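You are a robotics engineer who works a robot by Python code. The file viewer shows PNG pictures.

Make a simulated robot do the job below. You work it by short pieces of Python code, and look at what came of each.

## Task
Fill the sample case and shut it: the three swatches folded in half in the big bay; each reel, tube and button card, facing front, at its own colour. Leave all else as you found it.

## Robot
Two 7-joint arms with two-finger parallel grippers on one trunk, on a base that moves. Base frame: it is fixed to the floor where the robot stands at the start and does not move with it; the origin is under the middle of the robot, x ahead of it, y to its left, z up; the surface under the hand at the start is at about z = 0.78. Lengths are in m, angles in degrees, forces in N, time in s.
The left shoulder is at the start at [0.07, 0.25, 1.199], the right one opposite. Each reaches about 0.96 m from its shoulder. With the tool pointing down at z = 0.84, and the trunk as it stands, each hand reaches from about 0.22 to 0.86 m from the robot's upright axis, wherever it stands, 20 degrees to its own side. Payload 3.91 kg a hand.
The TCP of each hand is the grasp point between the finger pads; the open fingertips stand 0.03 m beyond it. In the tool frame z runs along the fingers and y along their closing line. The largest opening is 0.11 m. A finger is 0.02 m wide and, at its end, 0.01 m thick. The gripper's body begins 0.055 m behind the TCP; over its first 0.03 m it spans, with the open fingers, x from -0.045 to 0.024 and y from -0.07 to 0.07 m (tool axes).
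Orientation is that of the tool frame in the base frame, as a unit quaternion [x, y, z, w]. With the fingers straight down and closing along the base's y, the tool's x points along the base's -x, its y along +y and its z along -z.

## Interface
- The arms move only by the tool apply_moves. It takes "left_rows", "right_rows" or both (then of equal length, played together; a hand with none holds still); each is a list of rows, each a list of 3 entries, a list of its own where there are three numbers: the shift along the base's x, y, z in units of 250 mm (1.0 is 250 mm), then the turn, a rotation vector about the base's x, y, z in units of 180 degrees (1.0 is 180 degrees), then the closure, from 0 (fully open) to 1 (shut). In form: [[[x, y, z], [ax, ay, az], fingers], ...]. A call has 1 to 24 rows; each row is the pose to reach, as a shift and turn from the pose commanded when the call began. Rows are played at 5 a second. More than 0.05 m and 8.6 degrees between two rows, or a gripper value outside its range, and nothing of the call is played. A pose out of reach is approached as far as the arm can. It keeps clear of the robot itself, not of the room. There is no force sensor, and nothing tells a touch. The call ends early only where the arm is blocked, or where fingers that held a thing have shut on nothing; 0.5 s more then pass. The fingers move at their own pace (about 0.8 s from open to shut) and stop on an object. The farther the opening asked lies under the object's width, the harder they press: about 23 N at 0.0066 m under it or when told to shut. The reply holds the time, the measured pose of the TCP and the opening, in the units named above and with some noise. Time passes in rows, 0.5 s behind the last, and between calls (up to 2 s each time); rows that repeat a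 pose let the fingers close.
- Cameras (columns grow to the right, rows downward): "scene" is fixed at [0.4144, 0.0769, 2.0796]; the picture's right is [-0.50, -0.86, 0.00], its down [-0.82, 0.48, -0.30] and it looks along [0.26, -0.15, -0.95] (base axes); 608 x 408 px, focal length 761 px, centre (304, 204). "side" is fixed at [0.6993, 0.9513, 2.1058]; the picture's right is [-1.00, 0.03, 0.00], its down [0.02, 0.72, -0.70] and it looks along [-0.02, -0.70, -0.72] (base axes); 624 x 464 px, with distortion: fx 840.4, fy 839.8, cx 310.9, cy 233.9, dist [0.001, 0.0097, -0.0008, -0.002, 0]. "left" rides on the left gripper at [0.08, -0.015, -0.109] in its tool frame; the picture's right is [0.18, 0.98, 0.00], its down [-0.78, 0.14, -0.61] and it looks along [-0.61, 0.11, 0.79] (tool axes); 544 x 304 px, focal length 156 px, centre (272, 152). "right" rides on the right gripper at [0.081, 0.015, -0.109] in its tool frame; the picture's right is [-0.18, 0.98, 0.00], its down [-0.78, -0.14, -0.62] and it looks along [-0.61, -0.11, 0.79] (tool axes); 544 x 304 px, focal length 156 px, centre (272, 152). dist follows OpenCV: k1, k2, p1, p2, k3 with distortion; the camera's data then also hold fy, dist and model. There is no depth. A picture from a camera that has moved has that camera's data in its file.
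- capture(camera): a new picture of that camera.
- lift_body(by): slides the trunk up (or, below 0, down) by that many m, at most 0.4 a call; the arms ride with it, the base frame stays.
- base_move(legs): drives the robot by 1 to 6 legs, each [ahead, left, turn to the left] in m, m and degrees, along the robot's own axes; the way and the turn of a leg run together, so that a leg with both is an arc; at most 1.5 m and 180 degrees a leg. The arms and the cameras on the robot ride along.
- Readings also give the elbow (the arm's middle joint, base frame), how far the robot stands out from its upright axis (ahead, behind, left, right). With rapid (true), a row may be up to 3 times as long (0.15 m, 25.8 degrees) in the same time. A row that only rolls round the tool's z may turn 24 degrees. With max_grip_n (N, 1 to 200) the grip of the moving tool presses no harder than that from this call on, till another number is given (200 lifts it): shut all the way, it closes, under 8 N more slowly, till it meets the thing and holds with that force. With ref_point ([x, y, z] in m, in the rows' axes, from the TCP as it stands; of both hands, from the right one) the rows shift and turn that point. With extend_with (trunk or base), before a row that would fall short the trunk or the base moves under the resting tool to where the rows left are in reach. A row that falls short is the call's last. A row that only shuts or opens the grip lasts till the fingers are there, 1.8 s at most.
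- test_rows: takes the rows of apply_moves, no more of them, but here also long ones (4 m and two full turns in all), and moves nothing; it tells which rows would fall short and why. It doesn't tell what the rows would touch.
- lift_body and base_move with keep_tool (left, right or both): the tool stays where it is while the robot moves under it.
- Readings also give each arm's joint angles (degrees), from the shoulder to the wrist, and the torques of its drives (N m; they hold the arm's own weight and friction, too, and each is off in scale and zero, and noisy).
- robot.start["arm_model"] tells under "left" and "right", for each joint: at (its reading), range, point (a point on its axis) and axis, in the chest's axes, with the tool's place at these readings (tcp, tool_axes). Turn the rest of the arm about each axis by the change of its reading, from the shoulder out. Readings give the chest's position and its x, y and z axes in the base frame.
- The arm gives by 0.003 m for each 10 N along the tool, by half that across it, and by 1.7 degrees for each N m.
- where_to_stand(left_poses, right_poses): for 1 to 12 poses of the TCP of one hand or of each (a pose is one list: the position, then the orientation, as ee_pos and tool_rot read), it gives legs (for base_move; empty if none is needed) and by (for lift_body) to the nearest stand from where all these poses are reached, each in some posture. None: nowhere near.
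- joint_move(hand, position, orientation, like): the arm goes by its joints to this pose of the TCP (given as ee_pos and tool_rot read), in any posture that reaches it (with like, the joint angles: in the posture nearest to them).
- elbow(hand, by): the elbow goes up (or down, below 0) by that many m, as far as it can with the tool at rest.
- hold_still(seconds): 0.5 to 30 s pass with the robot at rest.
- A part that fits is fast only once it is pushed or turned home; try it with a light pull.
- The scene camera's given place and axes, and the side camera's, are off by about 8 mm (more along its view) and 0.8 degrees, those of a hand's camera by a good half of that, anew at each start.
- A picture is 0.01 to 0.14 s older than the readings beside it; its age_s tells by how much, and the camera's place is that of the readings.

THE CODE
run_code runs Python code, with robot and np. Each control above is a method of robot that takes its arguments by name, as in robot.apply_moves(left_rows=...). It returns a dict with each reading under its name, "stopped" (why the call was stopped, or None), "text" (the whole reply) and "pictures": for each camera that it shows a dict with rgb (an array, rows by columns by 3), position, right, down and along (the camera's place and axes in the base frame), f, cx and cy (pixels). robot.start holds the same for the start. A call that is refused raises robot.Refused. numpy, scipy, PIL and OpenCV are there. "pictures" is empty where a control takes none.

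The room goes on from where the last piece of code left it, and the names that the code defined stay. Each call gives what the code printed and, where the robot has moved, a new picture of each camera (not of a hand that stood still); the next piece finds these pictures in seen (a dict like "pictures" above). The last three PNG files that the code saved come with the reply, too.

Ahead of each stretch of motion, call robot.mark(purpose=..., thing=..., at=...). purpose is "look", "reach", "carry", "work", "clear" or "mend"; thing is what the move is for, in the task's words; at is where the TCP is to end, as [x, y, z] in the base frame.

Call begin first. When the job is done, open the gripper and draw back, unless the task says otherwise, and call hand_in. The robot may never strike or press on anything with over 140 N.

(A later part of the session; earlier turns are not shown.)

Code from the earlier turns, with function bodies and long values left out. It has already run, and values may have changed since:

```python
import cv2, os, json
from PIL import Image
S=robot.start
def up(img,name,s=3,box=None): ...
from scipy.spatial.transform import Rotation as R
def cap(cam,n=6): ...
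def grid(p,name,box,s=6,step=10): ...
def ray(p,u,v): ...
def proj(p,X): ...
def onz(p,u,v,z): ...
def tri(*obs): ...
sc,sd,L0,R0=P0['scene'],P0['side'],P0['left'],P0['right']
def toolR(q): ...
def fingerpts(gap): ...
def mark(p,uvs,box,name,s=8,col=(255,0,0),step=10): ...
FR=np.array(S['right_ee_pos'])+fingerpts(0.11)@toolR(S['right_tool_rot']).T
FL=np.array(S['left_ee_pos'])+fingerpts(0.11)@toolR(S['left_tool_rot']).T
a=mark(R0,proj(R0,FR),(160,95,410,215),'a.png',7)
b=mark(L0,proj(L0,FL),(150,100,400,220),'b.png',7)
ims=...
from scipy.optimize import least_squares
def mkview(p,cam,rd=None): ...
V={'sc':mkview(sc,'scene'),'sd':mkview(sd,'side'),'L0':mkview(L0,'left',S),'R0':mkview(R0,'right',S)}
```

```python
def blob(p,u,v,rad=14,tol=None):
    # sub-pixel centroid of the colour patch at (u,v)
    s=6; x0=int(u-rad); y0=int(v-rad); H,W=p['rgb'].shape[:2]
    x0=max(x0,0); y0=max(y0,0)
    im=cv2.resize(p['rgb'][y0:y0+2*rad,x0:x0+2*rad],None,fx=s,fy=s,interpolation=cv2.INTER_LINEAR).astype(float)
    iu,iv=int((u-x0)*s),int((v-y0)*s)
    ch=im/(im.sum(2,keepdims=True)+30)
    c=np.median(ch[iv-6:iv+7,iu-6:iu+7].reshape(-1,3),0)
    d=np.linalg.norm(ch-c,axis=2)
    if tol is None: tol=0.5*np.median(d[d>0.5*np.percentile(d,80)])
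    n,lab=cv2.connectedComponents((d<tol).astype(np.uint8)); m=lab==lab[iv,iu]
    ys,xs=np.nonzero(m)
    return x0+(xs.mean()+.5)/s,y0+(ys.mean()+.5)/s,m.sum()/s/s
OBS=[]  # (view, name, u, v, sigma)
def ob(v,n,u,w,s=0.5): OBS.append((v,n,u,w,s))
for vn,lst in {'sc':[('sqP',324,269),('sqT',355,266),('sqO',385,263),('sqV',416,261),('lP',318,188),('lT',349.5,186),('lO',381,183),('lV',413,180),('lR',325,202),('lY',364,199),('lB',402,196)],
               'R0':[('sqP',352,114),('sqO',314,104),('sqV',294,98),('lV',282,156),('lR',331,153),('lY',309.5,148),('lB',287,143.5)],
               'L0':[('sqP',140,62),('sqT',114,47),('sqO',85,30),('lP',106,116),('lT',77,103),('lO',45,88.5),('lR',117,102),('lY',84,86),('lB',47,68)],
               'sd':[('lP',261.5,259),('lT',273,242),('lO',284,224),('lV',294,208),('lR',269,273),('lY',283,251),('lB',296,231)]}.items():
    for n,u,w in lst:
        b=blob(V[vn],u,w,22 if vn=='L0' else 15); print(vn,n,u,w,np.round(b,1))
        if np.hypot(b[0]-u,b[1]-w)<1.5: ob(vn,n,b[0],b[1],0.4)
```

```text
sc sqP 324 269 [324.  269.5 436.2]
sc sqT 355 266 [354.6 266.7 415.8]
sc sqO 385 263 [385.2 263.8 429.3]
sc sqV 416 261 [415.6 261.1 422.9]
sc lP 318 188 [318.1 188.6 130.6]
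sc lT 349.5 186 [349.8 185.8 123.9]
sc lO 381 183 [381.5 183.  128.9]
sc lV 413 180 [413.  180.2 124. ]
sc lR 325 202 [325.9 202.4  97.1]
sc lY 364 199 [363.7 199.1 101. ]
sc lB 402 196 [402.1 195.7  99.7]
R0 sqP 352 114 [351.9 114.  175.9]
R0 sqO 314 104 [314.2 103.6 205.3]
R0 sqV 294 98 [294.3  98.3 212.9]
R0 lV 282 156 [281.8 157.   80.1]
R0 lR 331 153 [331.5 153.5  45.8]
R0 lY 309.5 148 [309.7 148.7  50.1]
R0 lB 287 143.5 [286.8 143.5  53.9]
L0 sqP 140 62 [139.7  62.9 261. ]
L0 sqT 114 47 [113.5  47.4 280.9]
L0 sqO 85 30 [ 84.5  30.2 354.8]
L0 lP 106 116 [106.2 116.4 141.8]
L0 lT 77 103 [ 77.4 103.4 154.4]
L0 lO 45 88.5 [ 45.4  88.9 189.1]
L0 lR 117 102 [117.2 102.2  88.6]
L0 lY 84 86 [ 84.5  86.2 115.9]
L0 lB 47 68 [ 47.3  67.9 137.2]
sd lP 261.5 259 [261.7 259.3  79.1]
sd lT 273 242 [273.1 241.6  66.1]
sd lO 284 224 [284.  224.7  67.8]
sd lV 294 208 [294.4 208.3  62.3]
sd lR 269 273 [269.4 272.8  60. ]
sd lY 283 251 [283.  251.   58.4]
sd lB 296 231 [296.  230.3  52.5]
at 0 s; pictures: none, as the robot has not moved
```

```python
for n,u,w in [('hP',326.0,289.6),('hT',356.75,286.75),('hO',387.6,284.1),('hV',418.4,281.25),('dR',337.75,327.1),('dY',377.1,323.5),('dB',416.1,319.75)]: ob('sc',n,u,w,0.3)
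for n,u,w in [('hV',299.6,83.3),('hO',320.6,89.5),('hT',340.7,95.4),('hP',359.9,101.0),('dB',316.9,53.3),('dY',345.5,62.6),('dR',372.2,71.5)]: ob('R0',n,u,w,0.4)
for n,u,w in [('hO',84.5,12.5),('hT',115.2,31.5),('hP',142.5,48.5)]: ob('L0',n,u,w,0.5)
ob('sc','trayFL',468.1,349.0,.8); ob('R0','trayFL',285.2,6.4,.8); ob('sd','trayFL',423.2,259.3,.8)
ob('sc','cY_br',475.9,367.1); ob('sd','cY_br',436.8,262.2)
ob('sc','cY_bl',326,378.7); ob('R0','cY_bl',400.7,31.9)
ob('sc','cR_br',295.7,384); ob('R0','cR_br',422.3,36.6); ob('sd','cR_br',389.6,369.2)
ob('sc','cB_bl',506.7,362.3); ob('sd','cB_bl',442.8,245.7)
ob('L0','cR_bl',875/3,232/3,.7); ob('R0','cR_bl',1526/3,217/3,.7)
ob('sc','lidFL',88,196.6,.7); ob('sd','lidFL',179.4,360,1.2); ob('R0','lidFL',501.3,228.3,.8)
ob('sc','lidBL',89.2,168.2,.7); ob('sd','lidBL',152.4,351.6,.7)
ob('sc','lidFR',452.8,164.3,.8); ob('sd','lidFR',312.4,155.6,.8)
ob('sc','lidBR',447,137.3,.8); ob('sd','lidBR',291,153,.8)
ob('sd','reelY',407.2,191,.3); ob('R0','reelY',198.9,38.6,.3)
ob('sd','reelR',370.2,182,.3); ob('R0','reelR',202.1,86.9,.3)
ob('sc','tubeO',492,288.7,.6); ob('sd','tubeO',393.6,215.2,.6); ob('R0','tubeO',251.8,55,.6)
ob('sc','tubeP',530,322.7,.6); ob('sd','tubeP',427.7,207.2,.6)
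ob('sd','tubeV',348.6,197.2,.6); ob('R0','tubeV',237.2,107.3,.6)
ob('sd','trayBR',355.3,138,.8); ob('R0','trayBR',136,104.3,.8)
ob('sd','tabBR',340.5,130,.8); ob('R0','tabBR',132.6,116.6,.8)
ob('L0','caseFL',875/3,295/3,1); ob('R0','caseFL',1556/3,287/3,1)
ob('sc','caseFR',453.5,339.2,1); ob('R0','caseFR',300.5,16.7,1)
# gripper-fixed points
GOBS=[]
for vn,pts in {'R0':[(174.0,194.1),(211.7,190.1),(314.1,178.0),(361.0,173.0)],'L0':[(193.9,179.7),(236.6,185.0),(331.9,196.7),(367.4,200.9)]}.items():
    for k,(u,w) in enumerate(pts): GOBS.append((vn,vn,('screw',k),u,w,0.3))
for vn,pts in {'R0':[(217.7,129.3),(326,111.5)],'L0':[(223,117),(328.2,135)]}.items():
    GOBS.append((vn,vn,(0.0093,-0.055,0.0293),*pts[0],0.8)); GOBS.append((vn,vn,(0.0093,0.055,0.0293),*pts[1],0.8))
GOBS+= [('sd','R0',(0,0.064,0.0295),378.8,176.6,1.0),('sd','L0',(0,0.064,0.0295),344.2,390,1.0),
        ('sc','R0',(0.009,0.064,0.029),450.8,267.6,1.3),('sc','L0',(0.009,-0.060,0.029),174.5,342.3,1.5)]
NOM={}
for c,n in(('left','L0'),('right','R0')):
    v=V[n]; NOM[c]=(v['tR'].T@(v['position']-v['tp']),v['tR'].T@np.stack([v['right'],v['down'],v['along']],1))
# symmetric nominal mount
pn=np.array([0.081,0.0152,-0.1093]); An=(NOM['right'][1]+NOM['left'][1]*np.array([[-1,1,1],[1,-1,-1],[-1,1,1]]))/2
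U,_,Wt=np.linalg.svd(An); An=U@Wt
NOM={'right':(pn,An),'left':(pn*[1,-1,1],An*np.array([[-1,1,1],[1,-1,-1],[-1,1,1]]))}
CAL={c:np.zeros(6) for c in('scene','side','left','right')}
def toolpose(v,e=None):
    # tool pose from the told camera pose (less noisy than the readings), plus error e
    pn,An=NOM[v['cam']]; A=np.stack([v['right'],v['down'],v['along']],1)
    U,_,Wt=np.linalg.svd(A@An.T); tR=U@Wt; tp=np.array(v['position'])-tR@pn
    if e is not None: tR=R.from_rotvec(e[3:]).as_matrix()@tR; tp=tp+e[:3]
    return tp,tR
def fix(v,cal=None,e=None):
    cal=CAL if cal is None else cal; c=cal[v['cam']]; o=dict(v); dR=R.from_rotvec(c[3:]).as_matrix()
    if v['cam'] in('scene','side'):
        A=np.stack([v['right'],v['down'],v['along']],1); U,_,Wt=np.linalg.svd(A); A=dR@U@Wt; o['position']=np.array(v['position'])+c[:3]
    else:
        tp,tR=toolpose(v,e); pn,An=NOM[v['cam']]; o['position']=tp+tR@(pn+c[:3]); A=tR@dR@An; o['tp'],o['tR']=tp,tR
    o['right'],o['down'],o['along']=A.T
    return o
PLANES={'plate':['sqP','sqT','sqO','sqV','hP','hT','hO','hV','dR','dY','dB'],'cloth':['cY_br','cY_bl','cR_br','cB_bl','cR_bl']}
LM={}; ERR={}; EXTRA=[]
def BA(verbose=True,sp=0.002,sr=0.25):
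    global SCREW
    names=sorted({o[1] for o in OBS}); hv=[n for n in V if V[n]['cam'] in('left','right') and (any(o[0]==n for o in OBS))]
    for n in names:
        if n not in LM:
            oo=[(fix(V[o[0]]),o[2],o[3]) for o in OBS if o[1]==n]
            LM[n]=tri(*oo)[0] if len(oo)>1 else onz(*oo[0],0.8)
    cams=list(CAL)
    x0=np.concatenate([CAL[c] for c in cams]+[ERR.get(n,np.zeros(6)) for n in hv]+[LM[n] for n in names]+[[0.024,-0.06,0.05,0.028]])
    def un(x):
        cal={c:x[6*i:6*i+6] for i,c in enumerate(cams)}; k=24
        er={n:x[k+6*i:k+6*i+6] for i,n in enumerate(hv)}; k+=6*len(hv)
        lm={n:x[k+3*i:k+3*i+3] for i,n in enumerate(names)}; return cal,er,lm,x[-4:]
    byv={}
    for o in OBS: byv.setdefault(o[0],[]).append(o)
    def res(x,rep=False):
        cal,er,lm,sw=un(x); F={n:fix(V[n],cal,er.get(n)) for n in V if n in byv}; r=[]
        for n,os_ in byv.items():
            d=(proj(F[n],np.array([lm[o[1]] for o in os_]))-np.array([o[2:4] for o in os_]))
            r.append((d/np.array([o[4] for o in os_])[:,None]).ravel())
            if rep:
                print(n,'rms %.2f'%np.sqrt((d**2).mean()),[(o[1],np.round(q,1).tolist()) for o,q in zip(os_,d) if np.hypot(*q)>2.2*o[4]])
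        for vn,hn,pt,u,w,s in GOBS:
            if pt[0]=='screw': pt=(sw[0],[-sw[2],-sw[3],sw[3],sw[2]][pt[1]],sw[1])
            d=proj(F[vn],F[hn]['tp']+F[hn]['tR']@np.array(pt))-[u,w]; r.append(d/s)
            if rep and np.hypot(*d)>1.5*s: print(' g',vn,hn,np.round(pt,3),np.round(d,1))
        for c in cams:
            a,b=(0.008,0.8) if c in('scene','side') else (0.004,0.45)
            r.append(cal[c][:3]/a); r.append(cal[c][3:]/np.radians(b))
        for n in hv: r.append(er[n][:3]/sp); r.append(er[n][3:]/np.radians(sr))
        for ns in PLANES.values():
            z=np.array([lm[n][2] for n in ns if n in lm]); r.append((z-z.mean())/0.0004)
        r.append([(sw[0]-0.024)/0.002,(sw[1]+0.06)/0.01])
        for f in EXTRA: r.append(np.atleast_1d(f(lm,er)))
        return np.concatenate(r)
    s=least_squares(res,x0,loss='soft_l1',f_scale=2,x_scale=0.001)
    cal,er,lm,SCREW=un(s.x); CAL.update(cal); ERR.update(er); LM.update(lm)
    if verbose:
        res(s.x,True)
        for c in cams: print(c,np.round(cal[c][:3]*1000,1),np.round(np.degrees(cal[c][3:]),2))
        for n in hv: print(n,np.round(er[n][:3]*1000,1),np.round(np.degrees(er[n][3:]),2))
        print('screw',SCREW)
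BA()
for n in LM: print(n,LM[n])
```

```text
sc rms 0.17 []
R0 rms 0.19 []
L0 rms 0.10 []
sd rms 0.28 []
scene [  2.9  -4.7 -13.3] [-0.27 -1.08  0.21]
side [0.5 5.1 3. ] [ 0.14 -0.06  0.13]
left [ 3.9 -3.  -4.3] [ 0.36  0.13 -0.09]
right [-2.4  0.4 -2.4] [ 0.33 -0.02 -0.08]
L0 [-1.1 -0.2 -1.5] [ 0.12  0.12 -0.03]
R0 [0.8 0.2 2.1] [ 0.08 -0.04 -0.13]
screw [ 0.023  -0.0632  0.0452  0.0248]
cB_bl [ 0.3832 -0.2892  0.7811]
cR_bl [0.6364 0.2582 0.7811]
cR_br [0.5284 0.0314 0.7811]
cY_bl [ 0.5114 -0.016   0.7811]
cY_br [ 0.4024 -0.2408  0.7811]
caseFL [0.6785 0.2652 0.8204]
caseFR [ 0.456  -0.2227  0.8297]
dB [ 0.5161 -0.1912  0.8116]
dR [ 0.5706 -0.0731  0.8116]
dY [ 0.5431 -0.1322  0.8116]
hO [ 0.5905 -0.1824  0.8116]
hP [ 0.6342 -0.0882  0.8116]
hT [ 0.6125 -0.1352  0.8116]
hV [ 0.5685 -0.2296  0.8116]
lB [ 0.7019 -0.2767  0.8498]
lO [ 0.7259 -0.2453  0.899 ]
lP [ 0.7695 -0.151   0.8992]
lR [ 0.7564 -0.1592  0.8497]
lT [ 0.7476 -0.1981  0.8993]
lV [ 0.7041 -0.2924  0.8989]
lY [ 0.7292 -0.2177  0.85  ]
lidBL [0.9345 0.1481 1.0118]
lidBR [ 0.7092 -0.3396  1.0085]
lidFL [0.8919 0.1681 1.0163]
lidFR [ 0.6664 -0.3195  1.0177]
reelR [ 0.5333 -0.4401  0.8342]
reelY [ 0.4532 -0.4083  0.834 ]
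sqO [ 0.6218 -0.1975  0.8116]
sqP [ 0.6655 -0.1029  0.8117]
sqT [ 0.6437 -0.1504  0.8116]
sqV [ 0.6002 -0.2445  0.8116]
tabBR [ 0.5861 -0.6961  0.7786]
trayBR [ 0.5526 -0.6484  0.7916]
trayFL [ 0.4334 -0.2446  0.7872]
tubeO [ 0.4934 -0.3173  0.8491]
tubeP [ 0.4175 -0.3374  0.8514]
tubeV [ 0.5855 -0.3753  0.849 ]
at 0 s; pictures: none, as the robot has not moved
```

```python
TH=np.radians(-24.8)
RT=R.from_euler('z',TH).as_matrix()
def W(a,l=None,z=None):
    p=np.array([a,l,z],float) if l is not None else np.asarray(a,float)
    return p@RT.T
def T(p): return np.asarray(p,float)@RT
def FV(n): return fix(V[n],None,ERR.get(n))
def ortho(p,z,box,res=0.001,name=None,step=0.05,pts=()):
    a0,a1,l0,l1=box
    aa=a1-(np.arange(int(round((a1-a0)/res)))+.5)*res; ll=l1-(np.arange(int(round((l1-l0)/res)))+.5)*res
    A,Lg=np.meshgrid(aa,ll,indexing='ij'); X=W(np.stack([A,Lg,np.full_like(A,z)],-1))
    uv=proj(p,X).astype(np.float32)-0.5
    beh=((X-p['position'])@p['along'])<0.01; uv[beh]=-99
    im=cv2.remap(p['rgb'],uv[...,0],uv[...,1],cv2.INTER_CUBIC); 
    if step:
        for a in np.arange(np.ceil(a0/step)*step,a1,step):
            Y=int((a1-a)/res); cv2.line(im,(0,Y),(10,Y),(255,255,0),1); cv2.putText(im,'%.3f'%a,(12,Y+4),0,0.4,(255,255,0),1)
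            for l in np.arange(np.ceil(l0/step)*step,l1,step): cv2.circle(im,(int((l1-l)/res),Y),1,(0,255,255),-1)
        for l in np.arange(np.ceil(l0/step)*step,l1,step):
            X_=int((l1-l)/res); cv2.line(im,(X_,0),(X_,10),(255,255,0),1); cv2.putText(im,'%.3f'%l,(X_-18,22),0,0.4,(255,255,0),1)
    for q in pts: cv2.drawMarker(im,(int((l1-q[1])/res),int((a1-q[0])/res)),(255,0,0),cv2.MARKER_CROSS,11,1)
    if name: Image.fromarray(im).save(name)
    return im
for n in LM: print(n,T(LM[n]))
ortho(FV('sd'),0.781,(0.1,0.9,-0.6,0.62),0.0008,'a.png');
ortho(FV('sc'),0.825,(0.35,0.9,-0.3,0.62),0.0006,'b.png');
```

```text
cB_bl [ 0.4692 -0.1018  0.7811]
cR_bl [0.4694 0.5014 0.7811]
cR_br [0.4665 0.2501 0.7811]
cY_bl [0.471  0.2    0.7811]
cY_br [ 0.4663 -0.0497  0.7811]
caseFL [0.5047 0.5253 0.8204]
caseFR [ 0.5073 -0.0109  0.8297]
dB [0.5487 0.0429 0.8116]
dR [0.5487 0.173  0.8116]
dY [0.5485 0.1078 0.8116]
hO [0.6125 0.0821 0.8116]
hP [0.6127 0.186  0.8116]
hT [0.6127 0.1342 0.8116]
hV [0.6124 0.03   0.8116]
lB [0.7532 0.0432 0.8498]
lO [0.7619 0.0818 0.899 ]
lP [0.7619 0.1856 0.8992]
lR [0.7534 0.1727 0.8497]
lT [0.7618 0.1337 0.8993]
lV [0.7618 0.0299 0.8989]
lY [0.7532 0.1082 0.85  ]
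lidBL [0.7862 0.5264 1.0118]
lidBR [ 0.7862 -0.0108  1.0085]
lidFL [0.7392 0.5267 1.0163]
lidFR [ 0.7389 -0.0106  1.0177]
reelR [ 0.6687 -0.1758  0.8342]
reelY [ 0.5827 -0.1806  0.834 ]
sqO [0.6473 0.0816 0.8116]
sqP [0.6473 0.1857 0.8117]
sqT [0.6475 0.1335 0.8116]
sqV [0.6474 0.0299 0.8116]
tabBR [ 0.824  -0.386   0.7786]
trayBR [ 0.7736 -0.3568  0.7916]
trayFL [ 0.496  -0.0403  0.7872]
tubeO [ 0.581  -0.0811  0.8491]
tubeP [ 0.5206 -0.1312  0.8514]
tubeV [ 0.6889 -0.0951  0.849 ]
at 0 s; pictures: a.png, b.png
```

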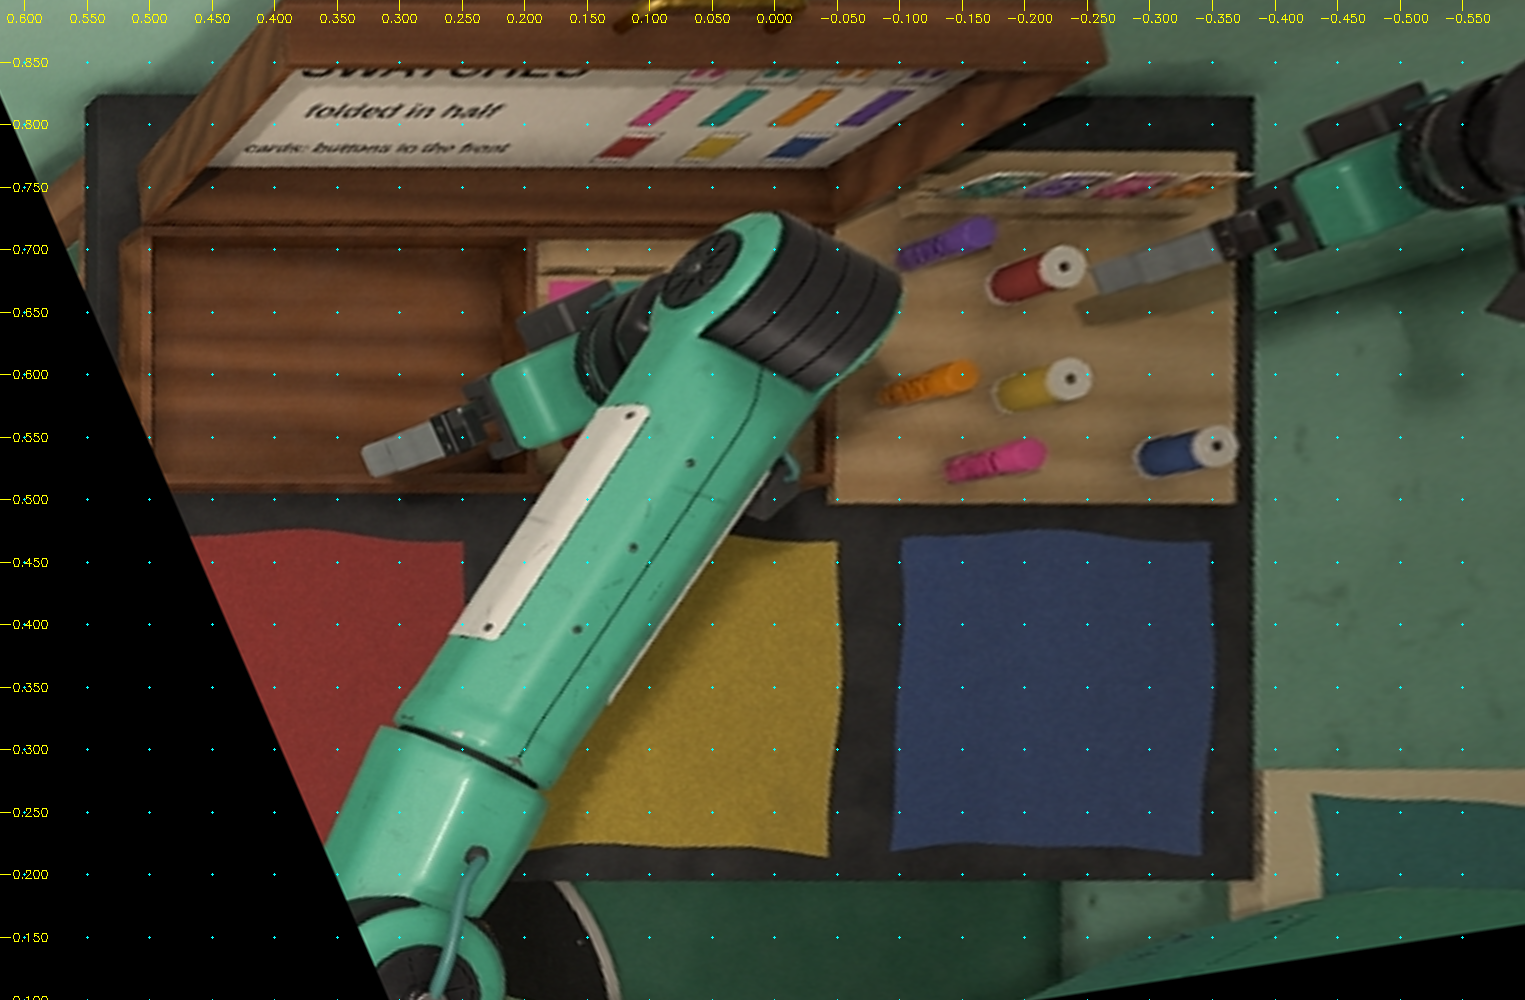

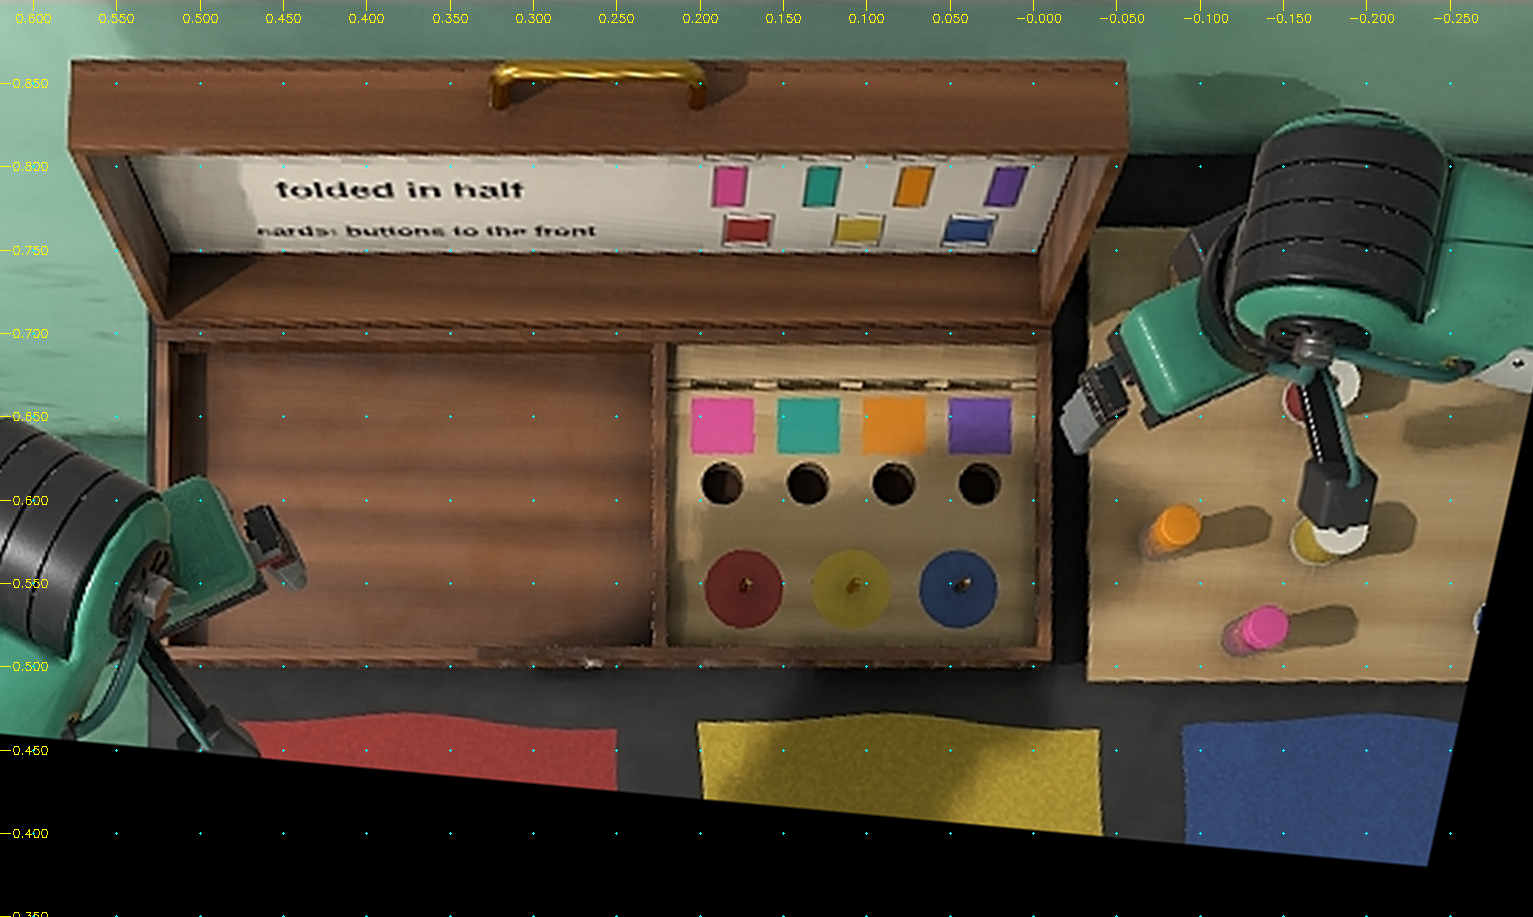

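```python
AM=S['arm_model']
def fk(h,q,full=False):
    m=AM[h]; Rm=np.eye(3); t=np.zeros(3); pts=[]; axs=[]
    for i in range(7):
        p=np.array(m['point'][i]); ax=np.array(m['axis'][i]); ax=ax/np.linalg.norm(ax)
        pts.append(Rm@p+t); axs.append(Rm@ax)
        Ri=R.from_rotvec(ax*np.radians(q[i]-m['at'][i])).as_matrix()
        t=Rm@(p-Ri@p)+t; Rm=Rm@Ri
    tp=Rm@np.array(m['tcp'])+t; tR=Rm@np.array(m['tool_axes']).T
    return (tp,tR,np.array(pts),np.array(axs)) if full else (tp,tR)
def ik(h,p,Rt,q0,stand,w=0.02):
    # p,Rt in table frame; stand=(a,l,heading deg in table frame,chest z)
    Rb=R.from_euler('z',stand[2],degrees=True).as_matrix(); pc=Rb.T@(np.array(p)-[stand[0],stand[1],stand[3]]); Rc=Rb.T@Rt
    rg=np.array(AM[h]['range'])
    def f(q):
        tp,tR=fk(h,q); return np.r_[(tp-pc)*1000,np.degrees(R.from_matrix(tR@Rc.T).as_rotvec())*3,(q-q0)*w*np.array([1,1,1,.3,.5,.3,.1])]
    s=least_squares(f,np.clip(q0,rg[:,0]+3,rg[:,1]-3),bounds=(rg[:,0]+2,rg[:,1]-2))
    tp,tR,pts,_=fk(h,s.x,True); el=Rb@pts[3]+[stand[0],stand[1],stand[3]]
    return s.x,np.linalg.norm(s.fun[:6]),el
def ori(cam,tilt=0,lean=0):
    # table frame; cam: direction (deg from 'ahead') in which the tool's x (camera side) points with fingers down;
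    # tilt>0: fingers point ahead (wrist toward robot); lean>0: fingers point to the left
    c=np.radians(cam); x=np.array([np.cos(c),np.sin(c),0]); z=np.array([0,0,-1.]); M=np.stack([x,np.cross(z,x),z],1)
    return R.from_euler('y',-tilt,degrees=True).as_matrix()@R.from_euler('x',lean,degrees=True).as_matrix()@M
q0={h:np.array(S[h+'_joint angles']) for h in('left','right')}
for stand in [(0,0,24.8,1.2),(-0.03,0.08,0,1.2),(-0.1,0.08,0,1.2)]:
    print(stand)
    for nm,a,lc,z,tl in [('red',.345,.375,.81,0),('yel',.345,.075,.81,0),('blue',.345,-.225,.81,0),('blueup',.345,-.225,.98,20),('bayback',.66,.373,.92,40),('bayfront',.54,.373,.83,45)]:
        for h,s,cam in(('left',1,-90),('right',-1,90)):
            q,e,el=ik(h,(a,lc+s*0.11,z),ori(cam,tl),q0[h],stand); print('  ',nm,h,np.round(q),round(e,1),np.round(el,2))
    for nm,p,cam in [('rackO',(.745,-.3,.88),90),('rackT',(.745,-.13,.88),90),('slotP',(.674,.186,.88),90),('slotV',(.674,.03,.88),90),('pegR',(.549,.173,.87),180),('reelB',(.535,-.3,.84),180)]:
        q,e,el=ik('right',p,ori(cam),q0['right'],stand); print('  ',nm,np.round(q),round(e,1),np.round(el,2))
```

```text
(0, 0, 24.8, 1.2)
   red left [  71.   55.  -97.  106. -107.   72.  -61.] 0.0 [0.03 0.64 1.12]
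   red right [  69.    6.  -99.   98. -112.   82.   30.] 0.0 [ 0.51 -0.06  1.06]
   yel left [  69.   23. -101.  116. -116.   82.  -18.] 0.0 [0.21 0.53 1.06]
   yel right [  64.   49. -107.  138. -128.   80.   30.] 0.0 [ 0.51 -0.36  1.08]
   blue left [  65.  -20. -105.   90. -113.   85.   -1.] 0.0 [0.32 0.25 1.04]
   blue right [  60.  108. -117.  140. -132.   51.  -20.] 0.0 [ 0.24 -0.59  1.25]
   blueup left [  73.  -21.  -90.  107. -123.  102.    8.] 6.4 [0.34 0.26 1.1 ]
   blueup right [ 74. 139. -96. 142. -85.  56. -69.] 72.7 [ 0.03 -0.57  1.27]
   bayback left [  77.   32.  -89.   73. -115.   44.  -65.] 0.0 [0.18 0.57 1.12]
   bayback right [  80.   13.  -96.   82. -138.   85.   10.] 0.0 [ 0.55 -0.1   1.13]
   bayfront left [  67.   46.  -94.   93. -141.   34.  -43.] 0.0 [0.08 0.62 1.09]
   bayfront right [  71.    8. -103.   90. -150.   94.   26.] 0.0 [ 0.52 -0.07  1.07]
   rackO [ 78.  73. -94.  83. -92.  74. -55.] 0.0 [ 0.44 -0.49  1.17]
   rackT [ 78.  58. -92.  84. -95.  77. -38.] 0.0 [ 0.51 -0.4   1.15]
   slotP [ 79.  22. -91.  70. -98.  81. -16.] 0.0 [ 0.56 -0.16  1.13]
   slotV [ 78.  43. -92.  90. -98.  80. -18.] 0.0 [ 0.54 -0.31  1.14]
   pegR [  77.   26.  -94.   94. -102.   81.  -86.] 0.0 [ 0.56 -0.19  1.12]
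   reelB [  73.   92. -103.  120. -105.   64. -124.] 0.0 [ 0.33 -0.56  1.2 ]
(-0.03, 0.08, 0, 1.2)
   red left [  69.   81. -103.  124. -113.   65.  -41.] 0.0 [0.11 0.72 1.17]
   red right [  68.   -7. -100.   91. -112.   83.   11.] 0.0 [ 0.4  -0.1   1.05]
   yel left [  68.   36. -102.  124. -119.   80.    3.] 0.0 [0.35 0.55 1.07]
   yel right [  68.   38. -102.  125. -119.   80.    2.] 0.0 [ 0.34 -0.4   1.07]
   blue left [  68.   -9. -101.   89. -111.   83.   11.] 0.0 [0.4  0.25 1.05]
   blue right [  70.   82. -104.  123. -112.   64.  -43.] 0.0 [ 0.11 -0.56  1.17]
   blueup left [  85.  -12.  -94.  103. -113.   97.   25.] 0.0 [0.42 0.23 1.17]
   blueup right [  83.   99.  -93.  141. -111.   69.  -44.] 0.0 [-0.   -0.57  1.2 ]
   bayback left [  76.   62.  -92.   97. -129.   47.  -39.] 0.0 [0.23 0.68 1.15]
   bayback right [  79.  -10.  -97.   63. -138.   73.   -6.] 0.0 [ 0.42 -0.08  1.13]
   bayfront left [  64.   72.  -98.  112. -162.   41.  -11.] 0.0 [0.16 0.7  1.14]
   bayfront right [  69.   -8. -104.   80. -154.   82.   11.] 0.0 [ 0.4  -0.1   1.06]
   rackO [ 79.  30. -89.  42. -93.  80. -78.] 0.0 [ 0.38 -0.35  1.13]
   rackT [ 79.  19. -89.  47. -95.  81. -62.] 0.0 [ 0.41 -0.28  1.13]
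   slotP [ 78. -11. -90.  37. -98.  82. -41.] 0.0 [ 0.42 -0.08  1.12]
   slotV [ 79.  13. -91.  62. -98.  82. -40.] 0.0 [ 0.42 -0.24  1.12]
   pegR [  77.    3.  -94.   76. -101.   83. -107.] 0.0 [ 0.43 -0.17  1.11]
   reelB [  75.   60.  -96.   96. -100.   73. -141.] 0.0 [ 0.25 -0.5   1.14]
(-0.1, 0.08, 0, 1.2)
   red left [  71.   73. -100.  113. -108.   67.  -46.] 0.0 [0.09 0.71 1.15]
   red right [  70.   -7.  -99.   81. -109.   81.    1.] 0.0 [ 0.33 -0.1   1.06]
   yel left [  70.   35. -100.  114. -114.   78.   -7.] 0.0 [0.28 0.54 1.08]
   yel right [  70.   36. -100.  115. -114.   78.   -8.] 0.0 [ 0.28 -0.39  1.09]
   blue left [  69.   -9.  -98.   79. -109.   82.    1.] 0.0 [0.33 0.25 1.06]
   blue right [  71.   74. -101.  113. -107.   66.  -47.] 0.0 [ 0.09 -0.55  1.16]
   blueup left [  85.   -9.  -93.   96. -114.   94.   15.] 0.0 [0.36 0.25 1.17]
   blueup right [  83.   89.  -91.  131. -109.   70.  -44.] 0.0 [-0.   -0.57  1.2 ]
   bayback left [  77.   54.  -90.   82. -122.   45.  -48.] 0.0 [0.21 0.64 1.14]
   bayback right [  79.  -16.  -96.   43. -134.   64.  -18.] 0.0 [ 0.34 -0.04  1.13]
   bayfront left [  67.   65.  -97.  101. -154.   38.  -18.] 0.0 [0.14 0.68 1.13]
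   bayfront right [  70.   -9. -102.   68. -152.   73.    5.] 0.0 [ 0.33 -0.09  1.06]
   rackO [ 80.  12. -86.   6. -93.  76. -96.] 20.6 [ 0.35 -0.23  1.13]
   rackT [ 80.   0. -86.   6. -95.  77. -84.] 14.0 [ 0.36 -0.15  1.13]
   slotP [ 79. -21. -90.  11. -96.  75. -58.] 22.6 [ 0.32 -0.01  1.13]
   slotV [ 79.   1. -89.  34. -97.  82. -56.] 0.0 [ 0.36 -0.16  1.13]
   pegR [  77.   -2.  -92.   59. -100.   82. -119.] 0.0 [ 0.35 -0.14  1.11]
   reelB [  75.   51.  -94.   82.  -97.   74. -148.] 0.0 [ 0.22 -0.47  1.13]
at 0 s; pictures: none, as the robot has not moved
```

```python
print('cabinet foot',T(onz(FV('L0'),1410/3,220/3,0)),T(onz(FV('L0'),1070/3,480/3,0)))
tgt=W(-0.04,0.08,0); print(tgt)
# a leg with way and turn is an arc: turn the chord back by half the turn
robot.mark(purpose='reach',thing='swatches',at=W(0.597,0.291,1.11).tolist())
half=np.radians(-24.8/2); d=R.from_euler('z',-half).as_matrix()@tgt
print(d)
r=robot.base_move(legs=[[float(d[0]),float(d[1]),-24.8]])
print(r['text']); RD=r
```

```text
cabinet foot [-0.1936  1.689   0.    ] [0.7808 1.7276 0.    ]
[-0.0028  0.0894  0.    ]
[-0.0219  0.0867  0.    ]
time: 2.0
left_ee_pos: [0.664, 0.0127, 1.1131]
left_tool_rot: [0.216, 0.976, -0.001, 0.001]
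left_finger_gap: 0.1099
left_joint angles: [93.6, 38.7, -79.4, 90.2, -87.4, 102.4, -127.8]
left_joint torques: [30.77, -2.95, 12.16, 0.65, 0.05, -0.14, -0.03]
left_elbow: [0.5592, 0.3629, 1.2231]
right_ee_pos: [0.3673, -0.4006, 1.0706]
right_tool_rot: [0.212, 0.977, 0.0, 0.0]
right_finger_gap: 0.1099
right_joint angles: [92.2, 56.6, -82.8, 110.3, -85.9, 97.9, -126.3]
right_joint torques: [26.62, 1.7, 12.28, -0.09, 0.08, -0.15, -0.04]
right_elbow: [0.0341, -0.559, 1.21]
trunk travel left (down, up): [-0.634, 0.306]
robot x, y, heading: [-0.0033, 0.0868, -25.0]
stands out: [0.69, 0.29, 0.56, 0.65]
chest position: [0.0016, 0.0872, 1.1988]
chest axes: [[0.9066, -0.422, -0.0039], [0.422, 0.9066, 0.0005], [0.0033, -0.0021, 1.0]]
at 2 s; pictures: scene, right, left, side
```

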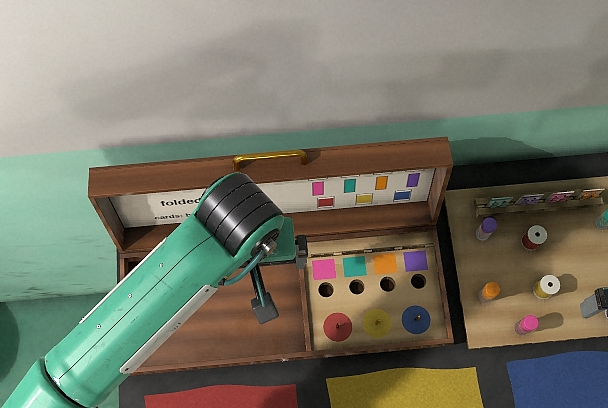

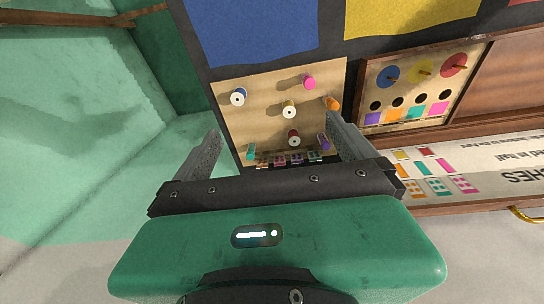

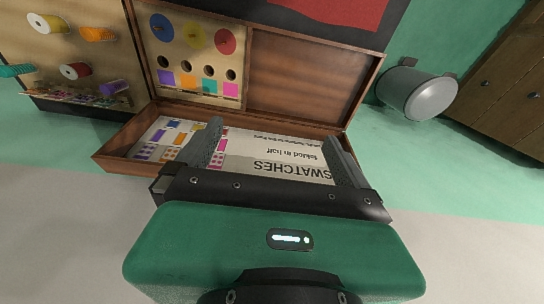

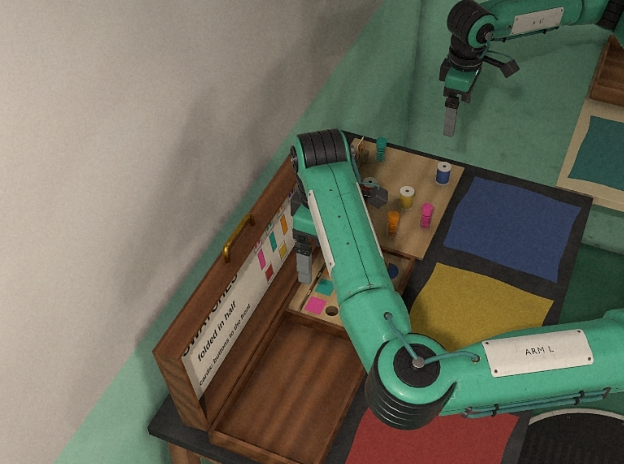

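```python
def snap(name,cam,n=6):
    p=cap(cam,n); p['cam']=cam; V[name]=p; return FV(name)
L1=snap('L1','left'); R1=snap('R1','right'); sc1=snap('sc1','scene'); sd1=snap('sd1','side')
def known(vn,names=None):
    p=FV(vn); H,Wd=p['rgb'].shape[:2]; out={}
    for n in (names or LM):
        uv=proj(p,LM[n])
        if 3<uv[0]<Wd-3 and 3<uv[1]<H-3 and (LM[n]-p['position'])@p['along']>0: out[n]=uv
    return out
mark(L1,known('L1').values(),(0,0,280,180),'a.png',6)
mark(R1,known('R1').values(),(195,30,495,200),'b.png',6)
mark(sc1,known('sc1').values(),(440,170,608,360),'c.png',8);
```

```text
at 2 s; pictures: a.png, b.png, c.png
```

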